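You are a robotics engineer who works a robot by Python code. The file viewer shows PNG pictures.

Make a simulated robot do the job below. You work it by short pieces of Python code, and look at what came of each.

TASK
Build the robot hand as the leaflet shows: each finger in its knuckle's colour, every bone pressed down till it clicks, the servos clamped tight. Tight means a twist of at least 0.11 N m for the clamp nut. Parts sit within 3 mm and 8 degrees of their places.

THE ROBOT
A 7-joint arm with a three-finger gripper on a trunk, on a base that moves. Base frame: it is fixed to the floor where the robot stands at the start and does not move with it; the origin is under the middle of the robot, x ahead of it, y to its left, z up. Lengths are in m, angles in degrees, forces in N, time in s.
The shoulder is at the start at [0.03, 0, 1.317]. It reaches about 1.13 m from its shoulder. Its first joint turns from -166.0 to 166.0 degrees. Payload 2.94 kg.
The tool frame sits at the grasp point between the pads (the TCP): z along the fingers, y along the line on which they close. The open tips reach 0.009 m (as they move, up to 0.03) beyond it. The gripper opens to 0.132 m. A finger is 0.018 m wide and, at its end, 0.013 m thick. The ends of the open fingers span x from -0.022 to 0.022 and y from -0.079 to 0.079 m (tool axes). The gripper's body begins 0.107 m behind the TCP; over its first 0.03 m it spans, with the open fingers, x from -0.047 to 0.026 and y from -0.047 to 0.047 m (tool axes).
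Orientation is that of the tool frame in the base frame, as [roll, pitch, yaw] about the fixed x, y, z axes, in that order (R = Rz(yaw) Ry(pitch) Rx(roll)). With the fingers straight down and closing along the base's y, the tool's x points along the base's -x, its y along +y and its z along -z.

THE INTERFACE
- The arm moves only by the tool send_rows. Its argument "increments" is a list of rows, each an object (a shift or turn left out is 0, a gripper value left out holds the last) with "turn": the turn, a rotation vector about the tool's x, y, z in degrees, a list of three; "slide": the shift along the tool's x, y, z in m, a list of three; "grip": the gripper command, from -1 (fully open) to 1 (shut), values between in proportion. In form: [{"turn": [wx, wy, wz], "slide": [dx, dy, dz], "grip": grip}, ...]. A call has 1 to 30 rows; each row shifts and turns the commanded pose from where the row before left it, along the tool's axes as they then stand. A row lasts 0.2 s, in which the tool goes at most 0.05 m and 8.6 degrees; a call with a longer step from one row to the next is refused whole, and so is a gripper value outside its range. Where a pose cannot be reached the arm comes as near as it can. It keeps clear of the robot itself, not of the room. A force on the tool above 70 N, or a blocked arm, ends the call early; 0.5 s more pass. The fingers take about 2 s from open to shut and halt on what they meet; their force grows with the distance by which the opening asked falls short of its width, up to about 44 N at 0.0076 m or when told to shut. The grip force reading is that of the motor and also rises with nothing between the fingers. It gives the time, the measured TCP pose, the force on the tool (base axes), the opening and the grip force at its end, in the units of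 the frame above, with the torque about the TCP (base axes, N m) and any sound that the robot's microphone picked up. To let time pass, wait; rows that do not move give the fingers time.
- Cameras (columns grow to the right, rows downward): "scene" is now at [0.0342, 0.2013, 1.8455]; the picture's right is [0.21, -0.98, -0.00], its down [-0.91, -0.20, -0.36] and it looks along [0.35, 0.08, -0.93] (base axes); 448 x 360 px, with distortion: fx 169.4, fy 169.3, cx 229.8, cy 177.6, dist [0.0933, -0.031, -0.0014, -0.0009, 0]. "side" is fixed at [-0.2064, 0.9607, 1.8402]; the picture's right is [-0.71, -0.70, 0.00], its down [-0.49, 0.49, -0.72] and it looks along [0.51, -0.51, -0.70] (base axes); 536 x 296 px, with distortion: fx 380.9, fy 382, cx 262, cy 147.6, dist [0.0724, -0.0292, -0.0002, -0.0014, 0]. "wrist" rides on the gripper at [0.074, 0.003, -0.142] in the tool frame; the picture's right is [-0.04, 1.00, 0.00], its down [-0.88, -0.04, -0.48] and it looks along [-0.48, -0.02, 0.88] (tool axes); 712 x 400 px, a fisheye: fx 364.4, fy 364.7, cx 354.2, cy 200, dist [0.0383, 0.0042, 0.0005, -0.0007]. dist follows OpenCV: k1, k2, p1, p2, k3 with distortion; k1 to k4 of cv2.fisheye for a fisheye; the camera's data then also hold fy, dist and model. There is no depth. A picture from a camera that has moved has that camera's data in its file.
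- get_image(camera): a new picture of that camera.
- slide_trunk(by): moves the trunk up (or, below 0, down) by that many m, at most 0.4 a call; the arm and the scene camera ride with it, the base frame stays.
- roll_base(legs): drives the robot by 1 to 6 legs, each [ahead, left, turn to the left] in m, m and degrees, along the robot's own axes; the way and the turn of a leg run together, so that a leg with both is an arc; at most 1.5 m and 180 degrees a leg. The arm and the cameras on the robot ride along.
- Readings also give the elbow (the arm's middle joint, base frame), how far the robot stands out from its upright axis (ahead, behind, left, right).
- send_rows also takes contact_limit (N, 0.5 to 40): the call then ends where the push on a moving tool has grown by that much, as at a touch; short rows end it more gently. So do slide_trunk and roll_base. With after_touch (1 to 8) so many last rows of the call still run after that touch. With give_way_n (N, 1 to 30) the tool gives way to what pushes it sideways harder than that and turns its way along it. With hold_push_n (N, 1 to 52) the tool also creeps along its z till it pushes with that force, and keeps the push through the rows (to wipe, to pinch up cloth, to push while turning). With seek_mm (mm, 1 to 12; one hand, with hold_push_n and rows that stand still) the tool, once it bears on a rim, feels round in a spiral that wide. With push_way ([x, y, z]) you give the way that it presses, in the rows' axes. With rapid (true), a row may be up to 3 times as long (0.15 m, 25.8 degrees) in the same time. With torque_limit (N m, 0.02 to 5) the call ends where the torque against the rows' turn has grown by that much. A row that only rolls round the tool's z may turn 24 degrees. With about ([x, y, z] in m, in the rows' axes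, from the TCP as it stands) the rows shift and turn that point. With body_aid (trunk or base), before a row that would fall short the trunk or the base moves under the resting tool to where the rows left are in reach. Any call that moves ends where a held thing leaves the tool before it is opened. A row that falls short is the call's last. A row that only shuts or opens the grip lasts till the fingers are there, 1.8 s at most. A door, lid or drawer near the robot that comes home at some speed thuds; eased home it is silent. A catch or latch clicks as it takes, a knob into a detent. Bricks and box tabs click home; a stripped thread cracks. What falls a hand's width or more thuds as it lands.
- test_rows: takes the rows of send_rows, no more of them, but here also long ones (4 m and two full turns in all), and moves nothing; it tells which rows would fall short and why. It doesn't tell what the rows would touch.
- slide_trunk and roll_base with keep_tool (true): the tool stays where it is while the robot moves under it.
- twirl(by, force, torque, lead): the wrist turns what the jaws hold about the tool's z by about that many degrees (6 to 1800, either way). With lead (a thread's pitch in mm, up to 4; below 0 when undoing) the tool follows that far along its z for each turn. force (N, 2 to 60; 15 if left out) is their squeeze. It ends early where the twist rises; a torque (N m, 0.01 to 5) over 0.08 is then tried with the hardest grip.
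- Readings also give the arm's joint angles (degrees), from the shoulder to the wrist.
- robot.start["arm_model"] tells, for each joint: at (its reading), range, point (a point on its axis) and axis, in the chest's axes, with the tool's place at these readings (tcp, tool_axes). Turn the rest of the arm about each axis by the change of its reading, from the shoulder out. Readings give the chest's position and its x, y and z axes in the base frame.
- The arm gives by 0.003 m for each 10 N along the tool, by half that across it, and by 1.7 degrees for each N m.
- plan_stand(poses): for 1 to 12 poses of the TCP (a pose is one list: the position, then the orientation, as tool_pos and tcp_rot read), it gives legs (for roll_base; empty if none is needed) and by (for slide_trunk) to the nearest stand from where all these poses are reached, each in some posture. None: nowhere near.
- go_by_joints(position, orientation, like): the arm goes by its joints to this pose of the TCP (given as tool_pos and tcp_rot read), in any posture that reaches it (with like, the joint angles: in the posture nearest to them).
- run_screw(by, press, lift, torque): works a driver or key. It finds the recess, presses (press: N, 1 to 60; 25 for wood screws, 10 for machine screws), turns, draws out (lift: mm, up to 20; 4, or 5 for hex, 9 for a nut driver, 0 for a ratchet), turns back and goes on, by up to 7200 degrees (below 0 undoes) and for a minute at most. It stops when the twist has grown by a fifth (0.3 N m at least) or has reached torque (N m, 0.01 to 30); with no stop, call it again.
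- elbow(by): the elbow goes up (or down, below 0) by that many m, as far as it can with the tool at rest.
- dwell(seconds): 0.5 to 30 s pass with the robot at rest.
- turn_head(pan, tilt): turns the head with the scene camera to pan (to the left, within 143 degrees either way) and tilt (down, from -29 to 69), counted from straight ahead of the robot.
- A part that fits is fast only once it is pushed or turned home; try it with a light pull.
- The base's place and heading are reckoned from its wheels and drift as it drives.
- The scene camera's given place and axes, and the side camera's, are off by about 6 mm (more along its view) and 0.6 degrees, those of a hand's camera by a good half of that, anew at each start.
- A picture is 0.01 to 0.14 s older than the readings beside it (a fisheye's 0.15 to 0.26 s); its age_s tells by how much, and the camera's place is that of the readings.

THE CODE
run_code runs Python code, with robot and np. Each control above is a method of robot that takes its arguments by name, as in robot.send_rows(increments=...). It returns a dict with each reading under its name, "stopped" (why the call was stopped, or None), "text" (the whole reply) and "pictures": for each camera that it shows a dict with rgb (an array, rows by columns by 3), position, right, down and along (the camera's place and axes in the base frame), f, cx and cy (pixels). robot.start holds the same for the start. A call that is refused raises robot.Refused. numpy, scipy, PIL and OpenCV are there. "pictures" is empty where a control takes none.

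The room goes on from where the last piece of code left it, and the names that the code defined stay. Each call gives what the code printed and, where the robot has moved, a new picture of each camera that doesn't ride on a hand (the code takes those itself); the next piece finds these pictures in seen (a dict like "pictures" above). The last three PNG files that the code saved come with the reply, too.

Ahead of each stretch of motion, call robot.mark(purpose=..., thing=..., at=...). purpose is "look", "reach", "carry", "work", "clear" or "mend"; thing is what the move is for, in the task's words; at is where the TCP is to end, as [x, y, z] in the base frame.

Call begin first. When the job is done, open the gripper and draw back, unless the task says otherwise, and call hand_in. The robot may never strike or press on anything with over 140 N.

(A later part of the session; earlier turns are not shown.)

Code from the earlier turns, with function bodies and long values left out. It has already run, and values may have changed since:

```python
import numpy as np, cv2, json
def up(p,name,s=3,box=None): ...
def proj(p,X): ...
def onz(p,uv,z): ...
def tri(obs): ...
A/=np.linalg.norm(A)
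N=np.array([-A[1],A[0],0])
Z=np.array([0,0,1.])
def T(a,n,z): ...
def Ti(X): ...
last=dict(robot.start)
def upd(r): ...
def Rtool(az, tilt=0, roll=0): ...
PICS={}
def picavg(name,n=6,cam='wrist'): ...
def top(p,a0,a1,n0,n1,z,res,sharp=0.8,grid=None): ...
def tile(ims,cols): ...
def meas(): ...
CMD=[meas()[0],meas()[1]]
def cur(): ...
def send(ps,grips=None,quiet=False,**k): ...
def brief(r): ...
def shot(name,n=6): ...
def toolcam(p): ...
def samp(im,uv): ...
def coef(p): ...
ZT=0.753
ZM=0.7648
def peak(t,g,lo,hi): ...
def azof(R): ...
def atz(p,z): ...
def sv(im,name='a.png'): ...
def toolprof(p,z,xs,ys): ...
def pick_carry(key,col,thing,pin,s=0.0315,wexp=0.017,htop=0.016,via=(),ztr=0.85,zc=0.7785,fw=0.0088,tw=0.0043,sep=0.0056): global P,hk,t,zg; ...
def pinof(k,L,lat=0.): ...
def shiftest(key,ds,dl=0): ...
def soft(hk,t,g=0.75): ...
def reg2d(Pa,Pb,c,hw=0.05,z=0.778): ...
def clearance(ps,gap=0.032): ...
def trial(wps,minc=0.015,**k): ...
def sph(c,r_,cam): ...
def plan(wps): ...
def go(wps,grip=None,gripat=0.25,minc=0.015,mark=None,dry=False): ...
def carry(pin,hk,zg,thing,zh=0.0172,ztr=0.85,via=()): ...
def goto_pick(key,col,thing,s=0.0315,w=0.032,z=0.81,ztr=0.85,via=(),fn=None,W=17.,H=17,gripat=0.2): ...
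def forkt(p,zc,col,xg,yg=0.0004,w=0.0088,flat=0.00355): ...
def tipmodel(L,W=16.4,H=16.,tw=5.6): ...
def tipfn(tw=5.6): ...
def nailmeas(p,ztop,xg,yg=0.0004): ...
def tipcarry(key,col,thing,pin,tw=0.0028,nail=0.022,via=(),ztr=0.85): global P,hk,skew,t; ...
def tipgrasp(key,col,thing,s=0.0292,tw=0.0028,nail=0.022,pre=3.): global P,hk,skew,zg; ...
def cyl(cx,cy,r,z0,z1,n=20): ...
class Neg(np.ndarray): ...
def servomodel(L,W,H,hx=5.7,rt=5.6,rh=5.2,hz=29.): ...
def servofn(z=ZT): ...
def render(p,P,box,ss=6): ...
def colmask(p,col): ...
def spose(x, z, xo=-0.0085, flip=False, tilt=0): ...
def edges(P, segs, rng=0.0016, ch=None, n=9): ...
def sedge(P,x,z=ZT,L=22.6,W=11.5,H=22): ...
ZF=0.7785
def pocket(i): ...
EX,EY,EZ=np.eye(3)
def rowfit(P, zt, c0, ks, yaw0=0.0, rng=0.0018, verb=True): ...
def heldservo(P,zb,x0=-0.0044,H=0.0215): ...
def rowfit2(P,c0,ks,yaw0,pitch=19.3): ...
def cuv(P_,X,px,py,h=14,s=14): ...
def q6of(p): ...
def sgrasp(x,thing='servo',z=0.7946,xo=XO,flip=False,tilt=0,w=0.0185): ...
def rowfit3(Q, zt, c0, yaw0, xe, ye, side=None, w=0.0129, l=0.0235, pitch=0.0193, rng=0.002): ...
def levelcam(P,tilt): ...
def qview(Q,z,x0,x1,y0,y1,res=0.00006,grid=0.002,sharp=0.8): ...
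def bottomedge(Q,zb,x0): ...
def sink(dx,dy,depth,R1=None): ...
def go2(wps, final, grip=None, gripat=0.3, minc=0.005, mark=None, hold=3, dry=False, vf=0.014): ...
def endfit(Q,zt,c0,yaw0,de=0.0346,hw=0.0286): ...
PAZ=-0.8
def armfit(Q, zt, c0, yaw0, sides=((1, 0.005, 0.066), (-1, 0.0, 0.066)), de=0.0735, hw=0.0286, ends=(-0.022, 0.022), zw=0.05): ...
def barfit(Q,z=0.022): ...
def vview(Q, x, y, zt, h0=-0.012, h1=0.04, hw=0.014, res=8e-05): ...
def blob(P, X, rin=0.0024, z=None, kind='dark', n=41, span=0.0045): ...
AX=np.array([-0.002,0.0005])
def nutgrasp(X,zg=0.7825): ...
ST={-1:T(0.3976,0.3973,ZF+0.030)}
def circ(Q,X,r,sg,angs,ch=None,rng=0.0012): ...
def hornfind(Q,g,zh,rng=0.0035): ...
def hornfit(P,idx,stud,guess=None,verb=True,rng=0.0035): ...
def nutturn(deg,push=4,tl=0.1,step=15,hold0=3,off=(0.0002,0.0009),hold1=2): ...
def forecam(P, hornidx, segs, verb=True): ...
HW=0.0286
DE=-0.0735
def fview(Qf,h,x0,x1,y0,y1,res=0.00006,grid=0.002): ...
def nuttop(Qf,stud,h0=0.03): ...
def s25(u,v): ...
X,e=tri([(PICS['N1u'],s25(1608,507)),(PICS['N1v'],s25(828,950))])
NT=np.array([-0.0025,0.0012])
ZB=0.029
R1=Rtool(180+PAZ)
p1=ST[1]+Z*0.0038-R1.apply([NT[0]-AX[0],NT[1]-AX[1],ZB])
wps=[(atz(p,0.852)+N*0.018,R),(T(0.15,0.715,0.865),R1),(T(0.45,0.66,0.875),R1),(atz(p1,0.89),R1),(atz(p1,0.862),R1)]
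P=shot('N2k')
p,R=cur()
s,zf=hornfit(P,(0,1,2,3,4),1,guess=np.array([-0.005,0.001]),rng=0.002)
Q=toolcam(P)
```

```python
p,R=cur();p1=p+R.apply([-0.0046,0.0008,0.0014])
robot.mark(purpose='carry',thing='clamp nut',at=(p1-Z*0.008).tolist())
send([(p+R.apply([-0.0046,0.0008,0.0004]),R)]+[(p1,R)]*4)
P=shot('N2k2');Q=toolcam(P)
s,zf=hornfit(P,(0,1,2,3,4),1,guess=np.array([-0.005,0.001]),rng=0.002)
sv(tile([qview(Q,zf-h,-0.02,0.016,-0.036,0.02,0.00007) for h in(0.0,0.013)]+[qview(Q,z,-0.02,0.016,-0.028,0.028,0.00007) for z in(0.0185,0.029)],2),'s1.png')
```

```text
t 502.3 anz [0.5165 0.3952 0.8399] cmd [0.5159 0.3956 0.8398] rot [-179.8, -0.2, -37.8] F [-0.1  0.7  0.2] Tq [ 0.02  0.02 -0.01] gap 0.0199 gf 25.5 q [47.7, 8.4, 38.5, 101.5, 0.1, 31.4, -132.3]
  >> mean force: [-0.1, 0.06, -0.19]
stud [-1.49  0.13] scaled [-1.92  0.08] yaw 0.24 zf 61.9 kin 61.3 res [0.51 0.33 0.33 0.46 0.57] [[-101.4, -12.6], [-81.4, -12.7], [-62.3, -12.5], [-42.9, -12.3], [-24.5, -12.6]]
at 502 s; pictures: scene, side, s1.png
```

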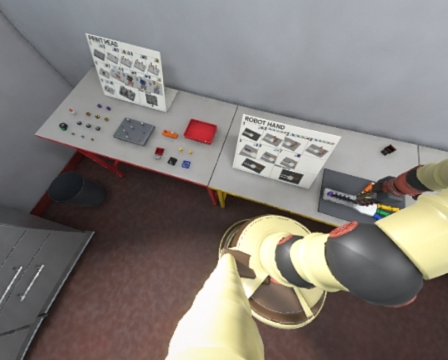

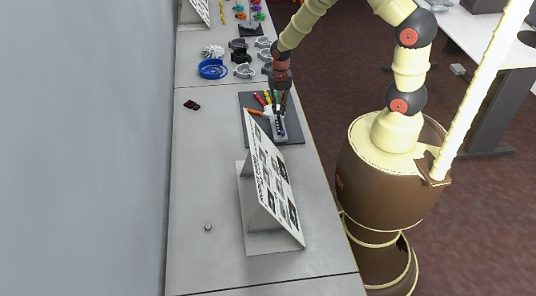

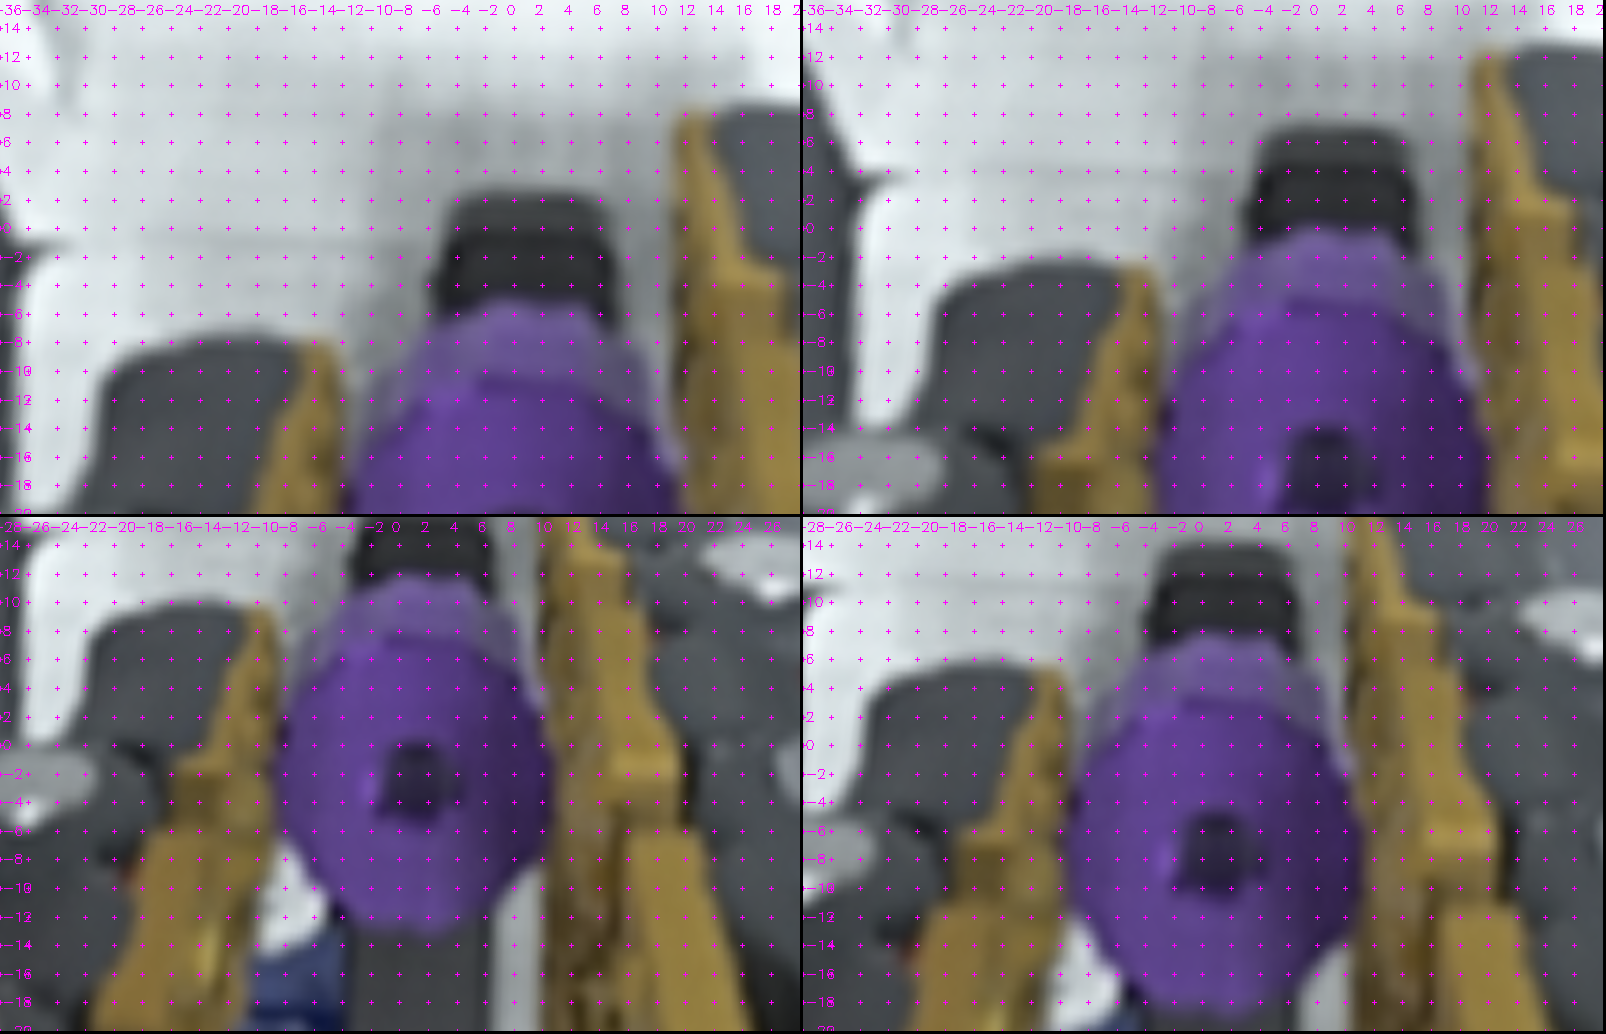

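```python
def seam(Q,zf,x0):
    xs_=np.arange(x0-0.003,x0+0.003,0.00005);ys=np.linspace(-0.028,-0.008,41);v=samp(coef(Q),proj(Q,np.stack(np.broadcast_arrays(xs_[:,None],ys[None],zf),-1).reshape(-1,3)).reshape(len(xs_),len(ys),2)).mean((1,2))
    v=v-np.polyval(np.polyfit(xs_,v,2),xs_);return peak(xs_,-v,x0-0.0025,x0+0.0025)
def n2meas(P,g):
    Q=toolcam(P);s,zf=hornfit(P,(0,1,2,3),1,guess=g,rng=0.003);zf=(zf+P['tcp'][0][2]-ZF)/2
    e=edges(Q,[(np.array([s[0]+0.008,s[1]-0.002,zf-0.013]),np.array([s[0]+0.008,s[1]+0.003,zf-0.013]),EX,1),(np.array([s[0]-0.03,s[1]+0.0065,zf-0.019]),np.array([s[0]-0.05,s[1]+0.0065,zf-0.019]),EY,1),(np.array([s[0]-0.004,s[1]-0.035,zf]),np.array([s[0]-0.009,s[1]-0.035,zf]),EY,1)],0.002)
    print('seam %.2f  bar end->hole %.2f  bar centre y %.2f  side->stud y %.2f'%(seam(Q,zf,s[0])*1e3,(s[0]+e[0].mean())*1e3,(s[1]+0.0005+e[1].mean())*1e3,(s[1]+e[2].mean())*1e3));return s,zf
n2meas(P,np.array([-0.003,0.]))
p,R=cur();p1=p+R.apply([0.0010,-0.0005,0.0003])
send([(p1,R)]*4)
P=shot('N2k3');s,zf=n2meas(P,np.array([-0.003,0.]))
```

```text
stud [-1.44  0.96] scaled [-0.7   1.04] yaw 0.86 zf 60.4 kin 61.3 res [0.21 0.29 0.16 0.16] [[-101.2, -12.7], [-81.4, -12.7], [-62.3, -12.5], [-42.9, -12.3]]
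seam -0.68  bar end->hole -0.37  bar centre y 0.85  side->stud y 0.38
t 503.2 anz [0.5179 0.3954 0.8403] cmd [0.5172 0.3959 0.8397] rot [-179.8, -0.2, -37.7] F [ 0.2  0.3 -0.5] Tq [ 0.02  0.02 -0.02] gap 0.0199 gf 25.5 q [47.8, 8.4, 38.4, 101.4, 0.1, 31.5, -132.4]
  >> mean force: [0.32, -0.29, 0.09]
stud [-2.4   0.95] scaled [-2.17  0.97] yaw 0.71 zf 61.0 kin 61.2 res [0.09 0.17 0.08 0.03] [[-101.9, -12.4], [-82.5, -12.6], [-63.3, -12.6], [-43.9, -12.0]]
seam -1.69  bar end->hole -1.39  bar centre y 0.93  side->stud y 0.35
at 503 s; pictures: scene, side
```

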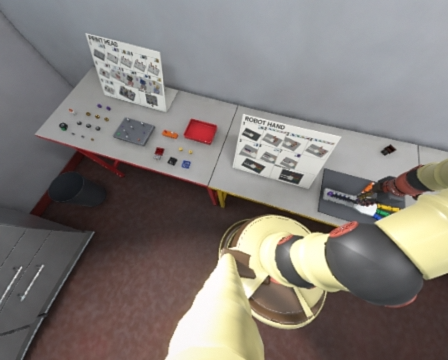

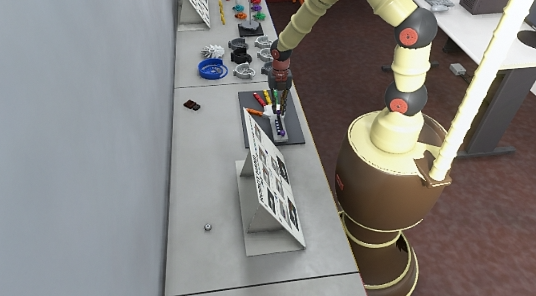

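```python
p,R=cur();p1=p+R.apply([0.0005,-0.0004,0])
ps=[(p1,R)]+[(p1-Z*d,R) for d in (0.0015,0.003,0.0045,0.006,0.0075,0.009,0.0105,0.012,0.013)]
r=send(ps,contact_limit=4.5)
P=shot('N2q');s,zf=n2meas(P,np.array([-0.003,0.]));Q=toolcam(P)
sv(tile([qview(Q,z,-0.016,0.02,-0.014,0.016,0.00005) for z in(0.0185,0.029)],2),'s2.png')
```

```text
t 505.2 anz [0.5176 0.3972 0.831 ] cmd [0.5177 0.3963 0.831 ] rot [-179.7, -0.2, -37.7] F [-0.   0.9 -0.9] Tq [ 0.01 -0.03 -0.01] gap 0.0199 gf 24.9 q [47.8, 9.1, 38.9, 101.0, 0.1, 30.5, -132.4]
  >> stopped in row 7: the force on the tool changed by as much as was asked; the commanded pose now lies on the row's line, as far along as the tool got
stud [-2.82  1.55] scaled [-1.91  1.65] yaw 0.77 zf 51.4 kin 52.5 res [0.08 0.05 0.16 0.12] [[-102.4, -11.8], [-83.0, -12.2], [-63.8, -12.0], [-44.1, -11.4]]
seam -4.37  bar end->hole -1.97  bar centre y 1.31  side->stud y 1.10
at 505 s; pictures: scene, side, s2.png
```

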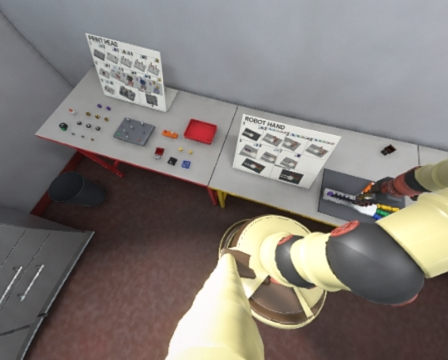

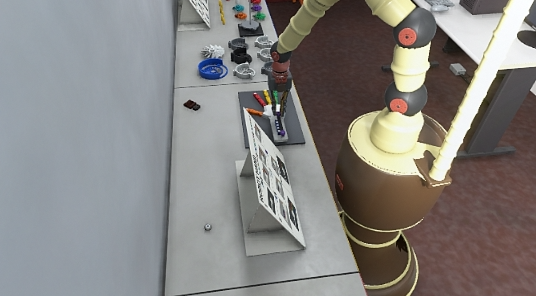

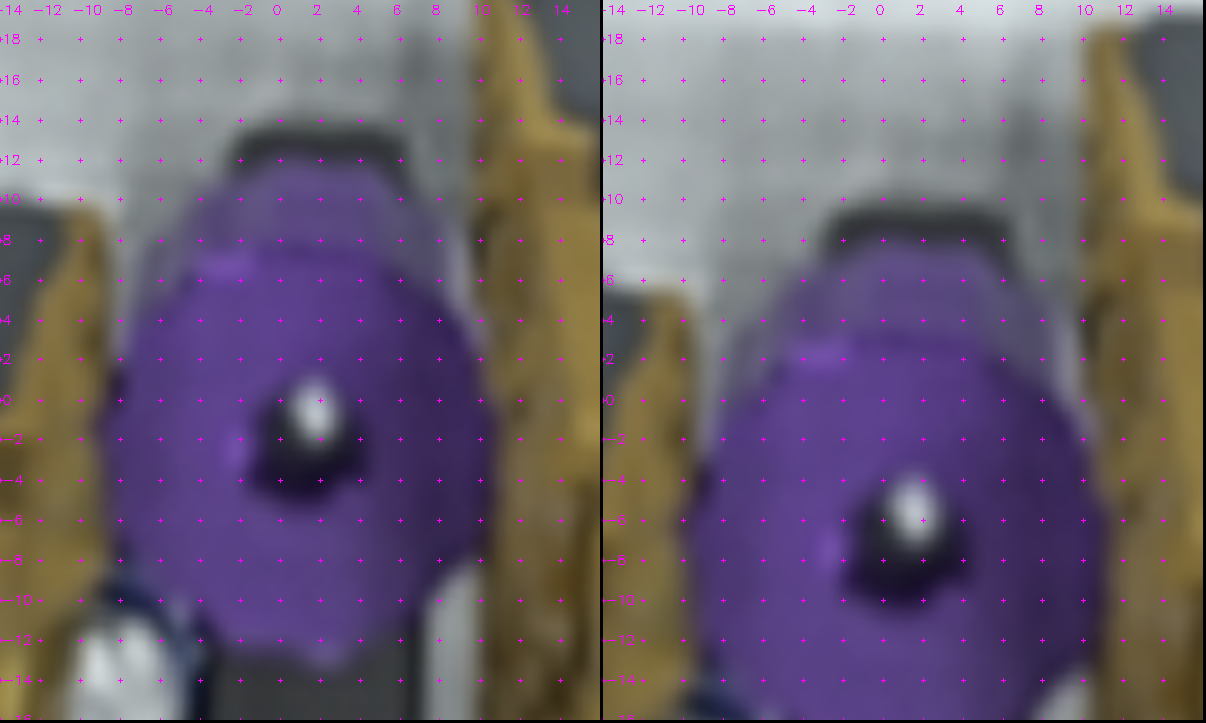

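```python
p,R=cur();robot.mark(purpose='work',thing='clamp nut',at=(p-Z*0.003).tolist())
r=nutturn(285,step=15,hold0=2,off=(-0.0003,0.0007))
P=shot('N2t');up(P,'s1.png',2.5);print(azof(cur()[1]))
s,zf=hornfit(P,(0,1,2),1,guess=np.array([0,0.]),rng=0.0045)
```

```text
t 510.0 anz [0.5177 0.3966 0.8308] cmd [0.5177 0.3966 0.8308] rot [-179.8, -0.2, 37.0] F [-0.1  0.4  5.3] Tq [-0.    0.05  0.02] gap 0.0199 gf 25.3 q [47.9, 9.4, 38.7, 101.1, 0.7, 30.5, 152.4]
  >> mean force: [-0.56, 1.52, 4.38]
-105.92387968314382
stud [-3.24  0.9 ] scaled [-3.44  0.7 ] yaw 1.04 zf 52.7 kin 52.3 res [0.02 0.04 0.02] [[-16.0, -98.7], [-10.5, -80.0], [-5.9, -61.4]]
at 510 s; pictures: scene, side, s1.png
```

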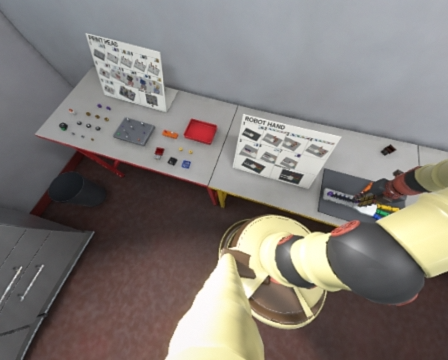

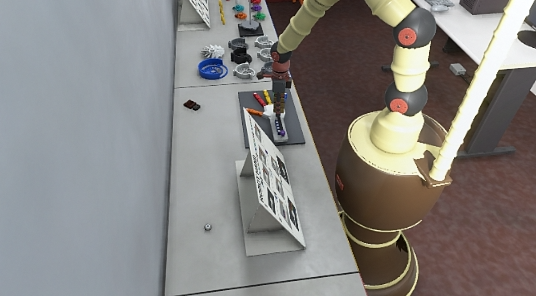

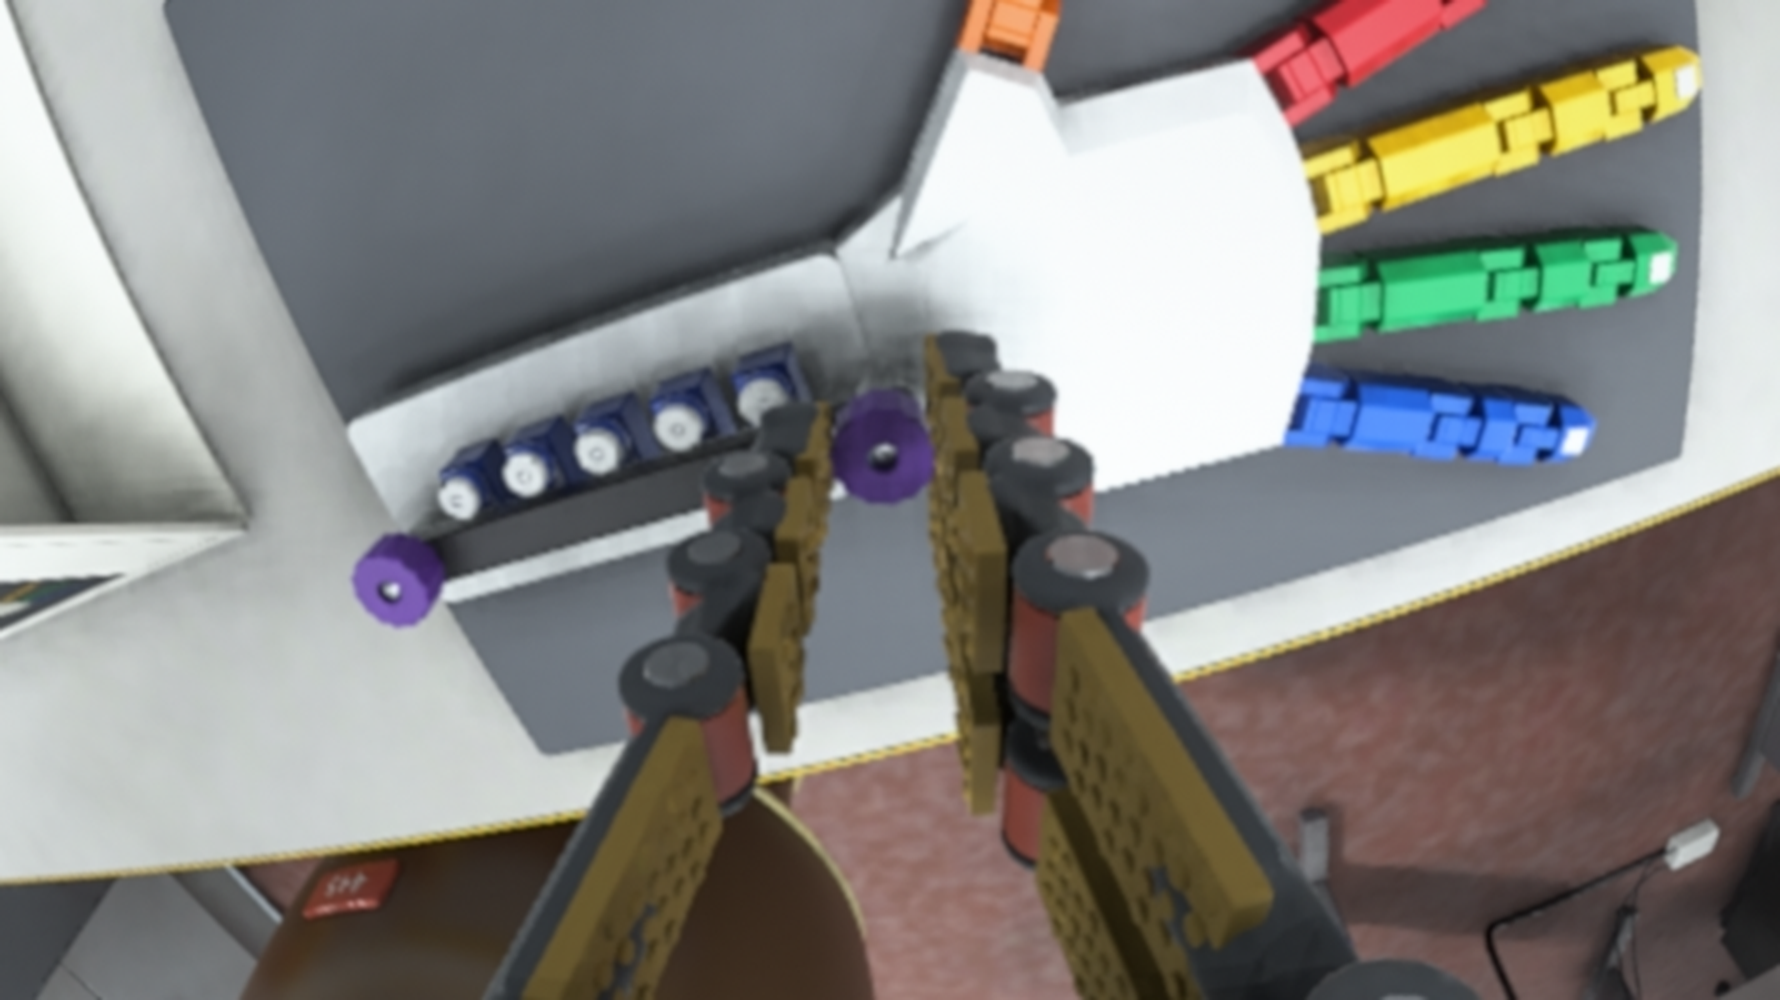

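```python
p,R=cur();robot.mark(purpose='work',thing='clamp nut',at=(p-Z*0.003).tolist())
r=upd(robot.twirl(by=1620,force=20,torque=0.16,lead=0.75));pm,Rm=meas();CMD[0],CMD[1]=pm,Rtool(azof(Rm));brief(r);print(azof(Rm))
P=shot('N2u');up(P,'s1.png',2.5)
```

```text
t 574.8 anz [0.5165 0.3949 0.8295] cmd [0.5165 0.3949 0.8295] rot [-179.8, -0.4, 35.8] F [0.9 0.5 0. ] Tq [ 0.06 -0.    0.03] gap 0.0292 gf 0.1 q [47.9, 9.2, 39.0, 101.1, 0.7, 30.2, 153.4]
  >> mean force: [-0.04, 0.28, -0.43]
  >> fingers rolled: 1080.0
  >> strokes: 7
-107.12387968314381
at 575 s; pictures: scene, side, s1.png
```

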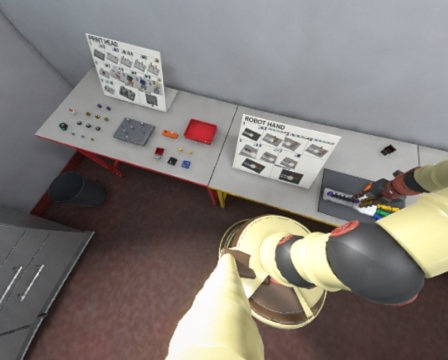

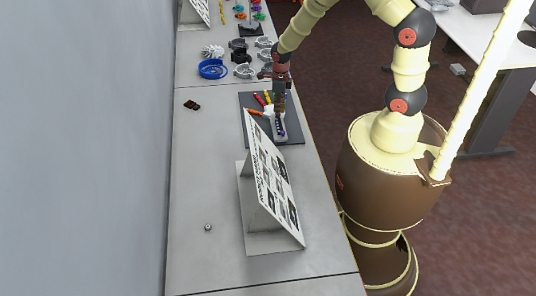

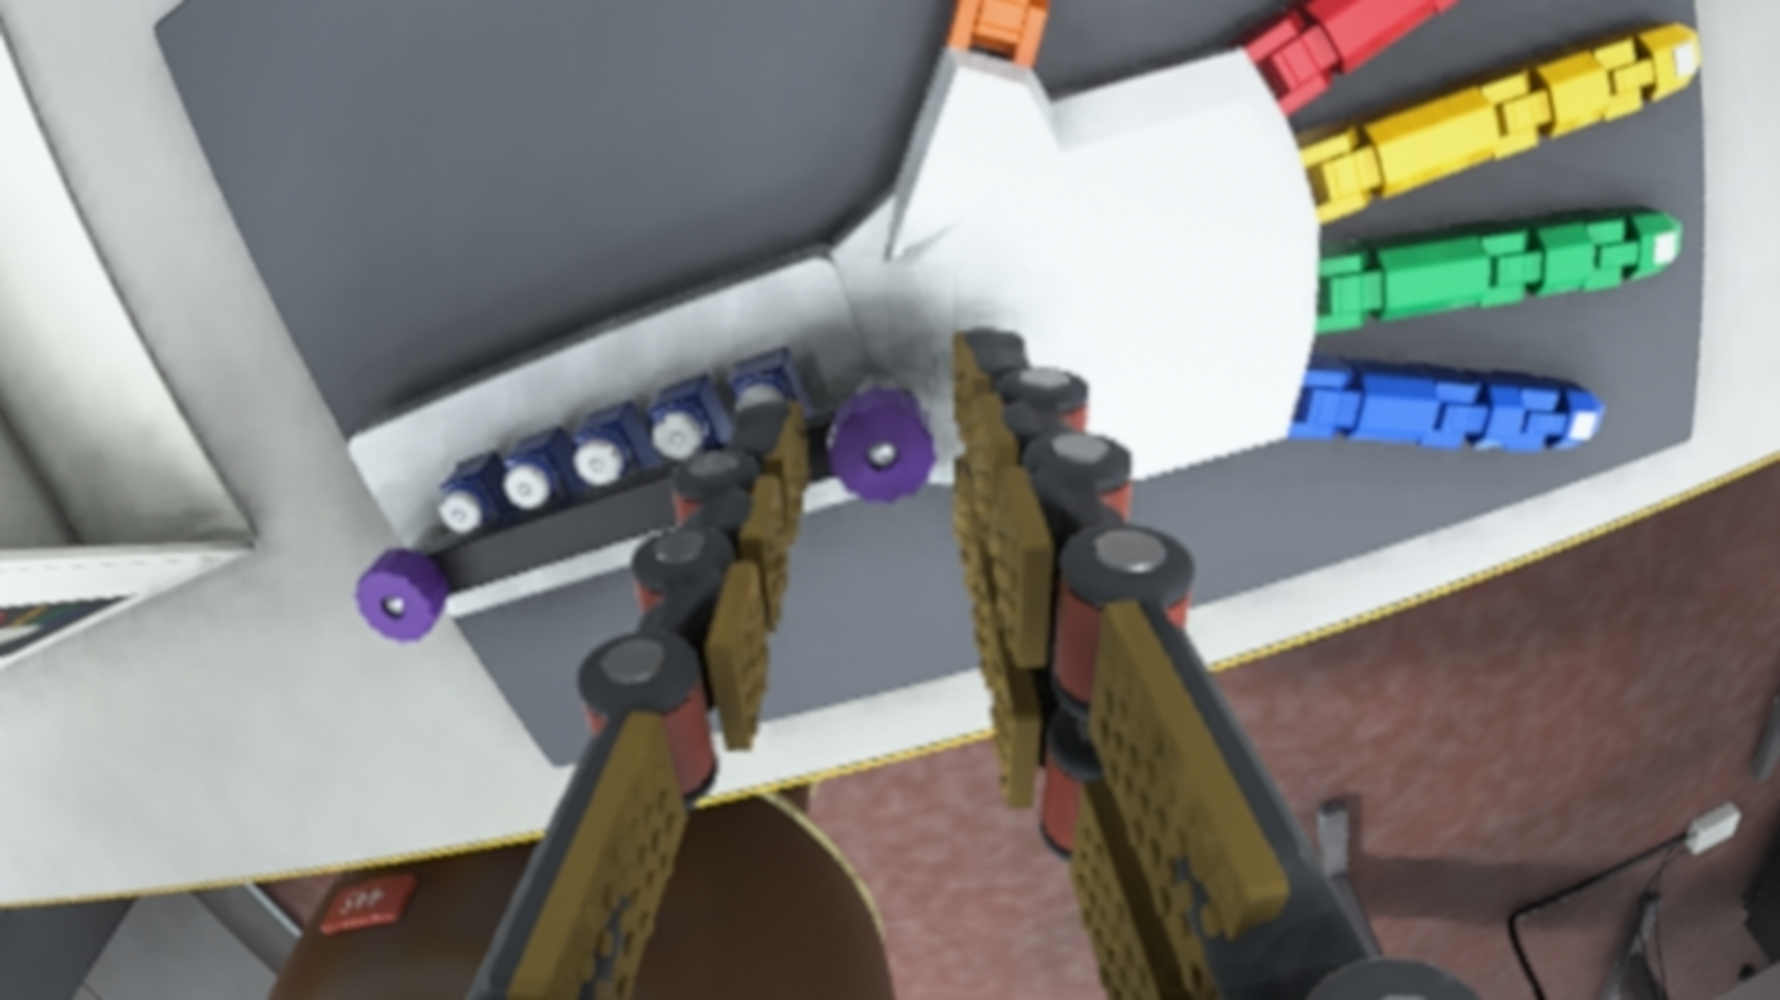

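```python
p,R=cur();robot.mark(purpose='work',thing='clamp nut',at=(p-Z*0.0005).tolist())
r=upd(robot.twirl(by=720,force=20,torque=0.16,lead=0.75));pm,Rm=meas();CMD[0],CMD[1]=pm,Rtool(azof(Rm));brief(r);print(azof(Rm))
P=shot('N2v');up(P,'s1.png',2.5)
```

```text
t 596.1 anz [0.5171 0.395  0.83  ] cmd [0.5171 0.395  0.83  ] rot [-179.6, -0.4, 128.6] F [-0.2 -0.5  0.4] Tq [-0.03  0.02 -0.01] gap 0.0289 gf 0.1 q [48.0, 9.4, 39.1, 100.6, 0.5, 31.3, 60.9]
  >> mean force: [-0.02, -0.27, 0.04]
  >> fingers rolled: 64.0
  >> strokes: 3
  >> stopped: the twist at the wrist rose to the torque asked for
-14.323879683143826
at 596 s; pictures: scene, side, s1.png
```

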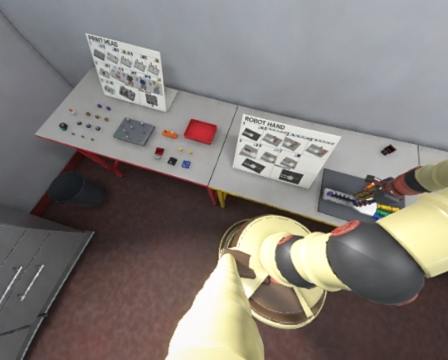

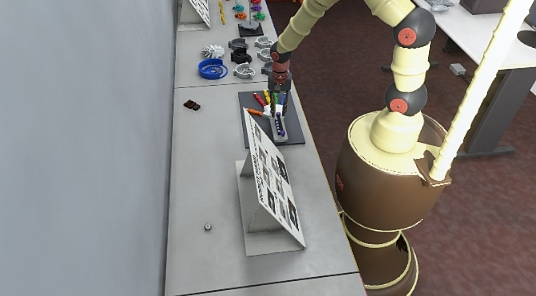

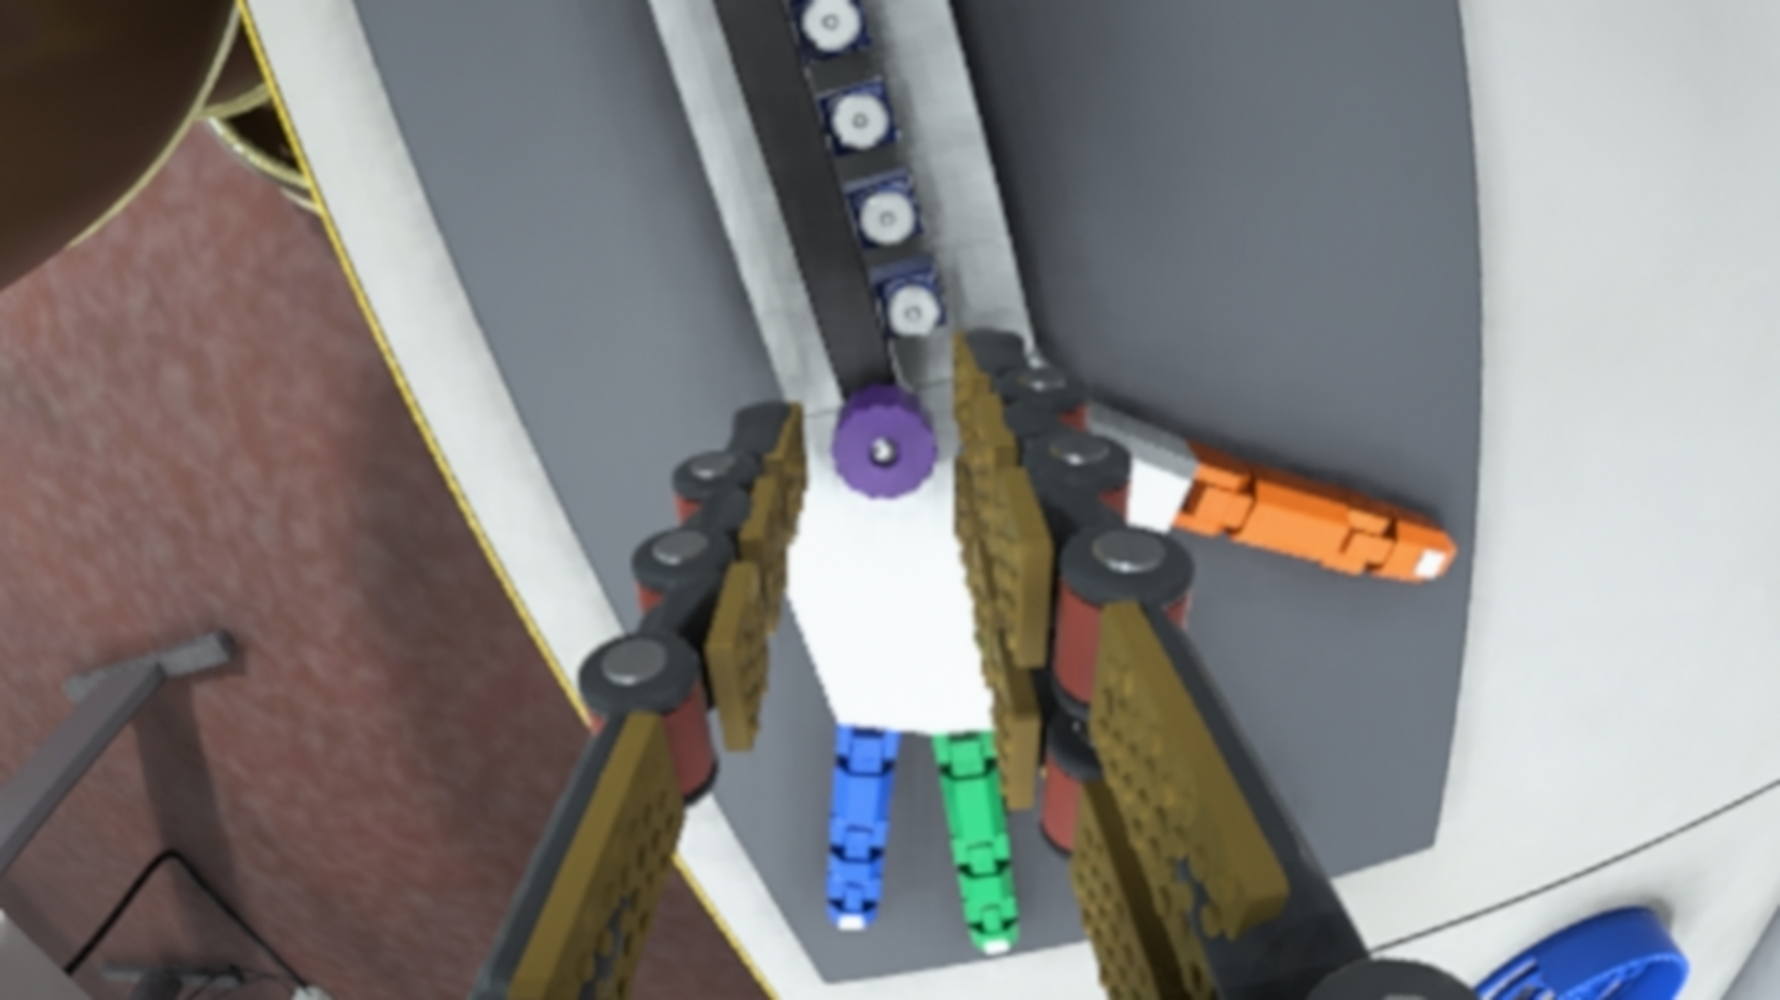

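```python
STs=ST[-1].copy();ST[-1]=STs-A*0.002
Qw=forecam(PICS['N2v'],(1,2,3,4),[((-0.018,-HW,0),(0.052,-HW,0),(0,1,0),1),((-0.014,HW,0),(0.05,HW,0),(0,1,0),-1)])
Qx=forecam(PICS['N2u'],(0,1,2),[((-0.066,HW,0),(0.052,HW,0),(0,1,0),-1),((-0.068,-HW,0),(-0.005,-HW,0),(0,1,0),1),((DE,-0.0,0),(DE,0.022,0),(1,0,0),1)])
ST[-1]=STs
nuttop(Qw,1,0.031);nuttop(Qx,1,0.031);nuttop(Qx,-1,0.031)
sv(tile([fview(Qf,h,0.040,0.079,-0.024,0.012) for h in(0.030,0.019) for Qf in(Qw,Qx)],2),'s1.png')
sv(fview(Qx,0.0185,-0.085,0.08,-0.035,0.035,0.0001,0.005),'s2.png')
```

```text
pose [-0.31  0.31 -0.57 -0.78  0.04  0.2 ] rms 0.6
pose [ 0.69  1.33 -0.9   0.06  0.34  0.23] rms 0.87
centre [60.36 -6.31 31.  ] r 10.02 e 0.11 -> top of nut 29.9
centre [60.88 -6.51 31.  ] r 9.74 e 0.21 -> top of nut 30.8
centre [-60.29  -6.03  31.  ] r 10.07 e 0.10 -> top of nut 30.4
at 596 s; pictures: s1.png, s2.png
```

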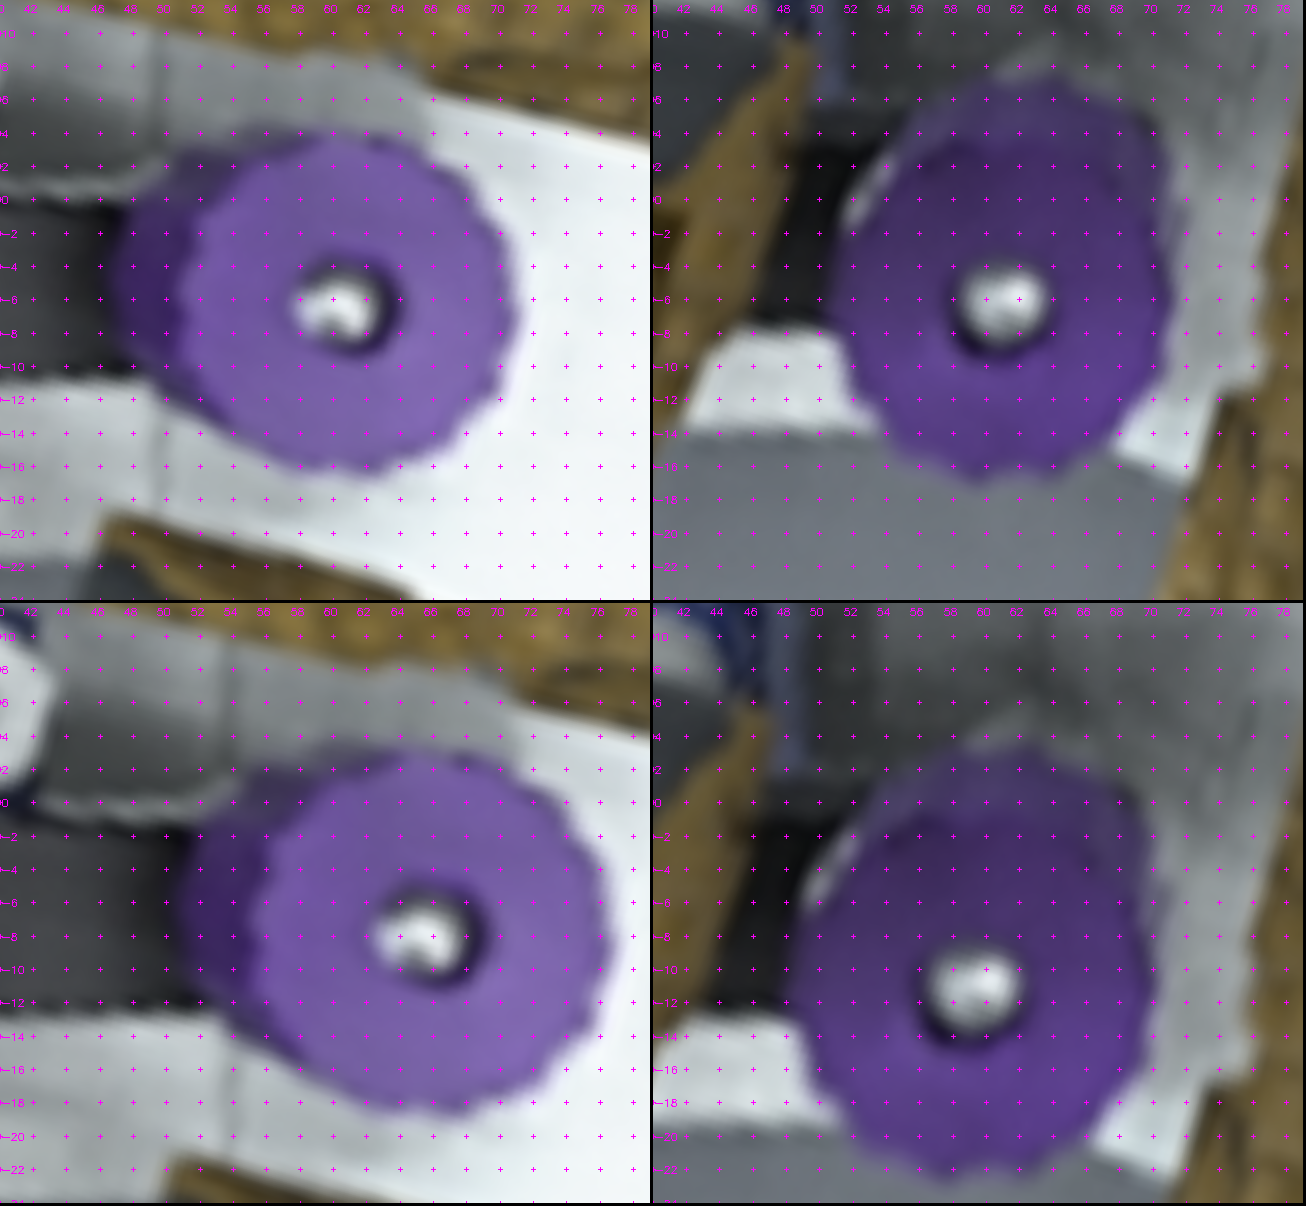

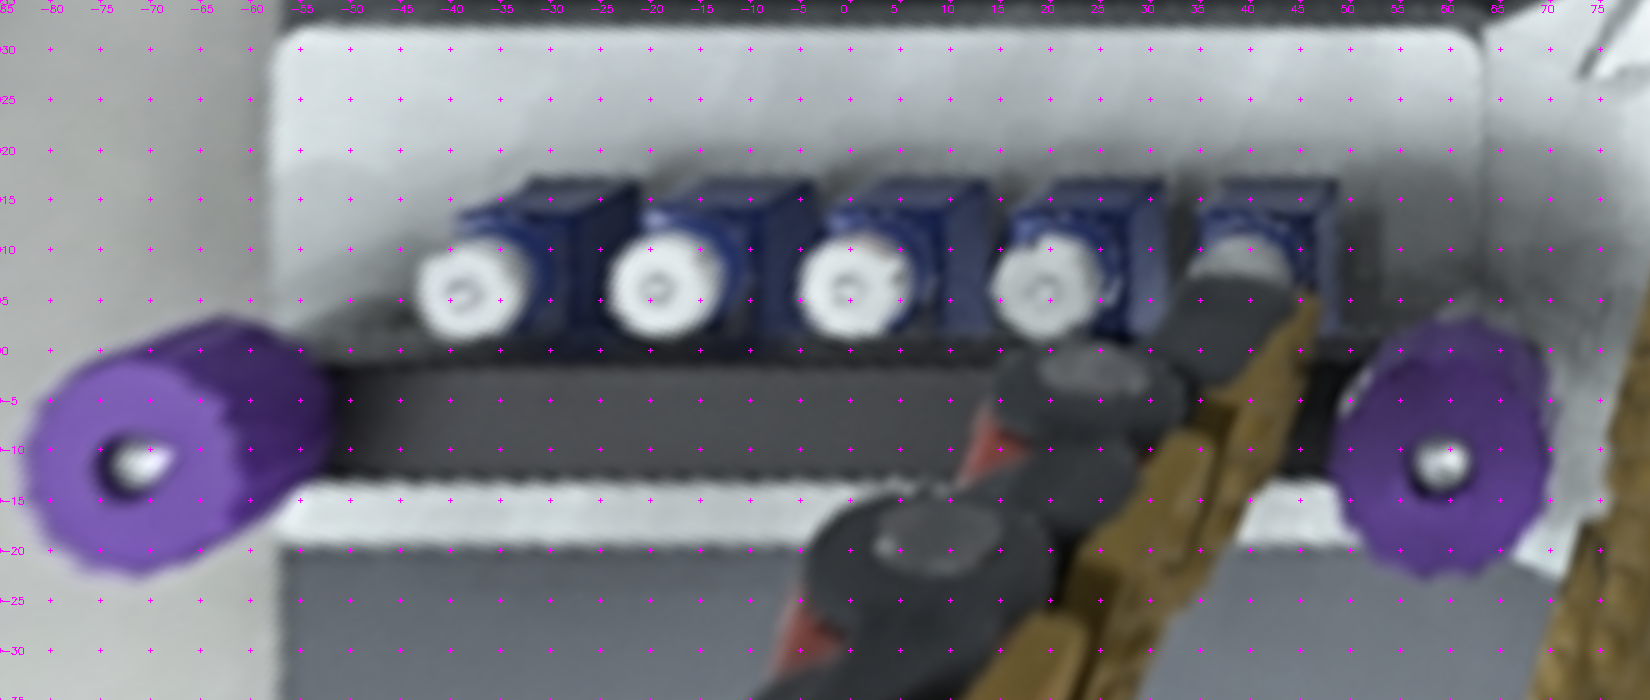

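```python
p,R=cur();p1=T(0.45,0.385,0.975);R1=Rtool(-3)
wps=[(atz(p,0.885),R),(p1,R1)]
ps,rows,rapid=plan(wps);print(clearance(ps,0.132))
go(wps,grip=-1,gripat=0.2,mark=dict(purpose='clear',thing='robot hand',at=p1.tolist()))
r=upd(robot.dwell(seconds=1.5));brief(r)
P=shot('final',8);up(P,'s1.png',2.5)
sv(top(P,0.36,0.78,0.28,0.57,0.783,0.00025),'s2.png')
pd=picavg('side_f',4,'side');up(pd,'s3.png',3)
```

```text
{'leaflet': (0.127, 'finger', [0.45, 0.38, 0.98]), 'wall': (0.379, 'finger', [0.52, 0.39, 0.85]), 'reach': 0.48}
8  every row is in reach {'leaflet': (0.144, 'cam', [0.52, 0.39, 0.85]), 'wall': (0.428, 'finger', [0.52, 0.39, 0.85]), 'reach': 0.48}
t 597.9 anz [0.4493 0.3841 0.9733] cmd [0.4498 0.3848 0.9746] rot [-179.9, -0.5, 140.3] F [ 0.4  0.  -0.3] Tq [-0.    0.02  0.02] gap 0.1314 gf 0.3 q [42.4, -7.2, 31.9, 109.7, 0.5, 45.7, 55.0]
  >> mean force: [-0.4, -0.05, 0.4]
t 599.4 anz [0.4493 0.3842 0.9733] cmd [0.4498 0.3848 0.9746] rot [-179.9, -0.5, 140.3] F [-0.5  0.2 -1. ] Tq [-0.02  0.04 -0.02] gap 0.1314 gf 0.0 q [42.4, -7.1, 31.9, 109.7, 0.5, 45.7, 54.9]
  >> mean force: [0.16, 0.14, 0.2]
at 599 s; pictures: scene, side, s1.png, s2.png, s3.png
```

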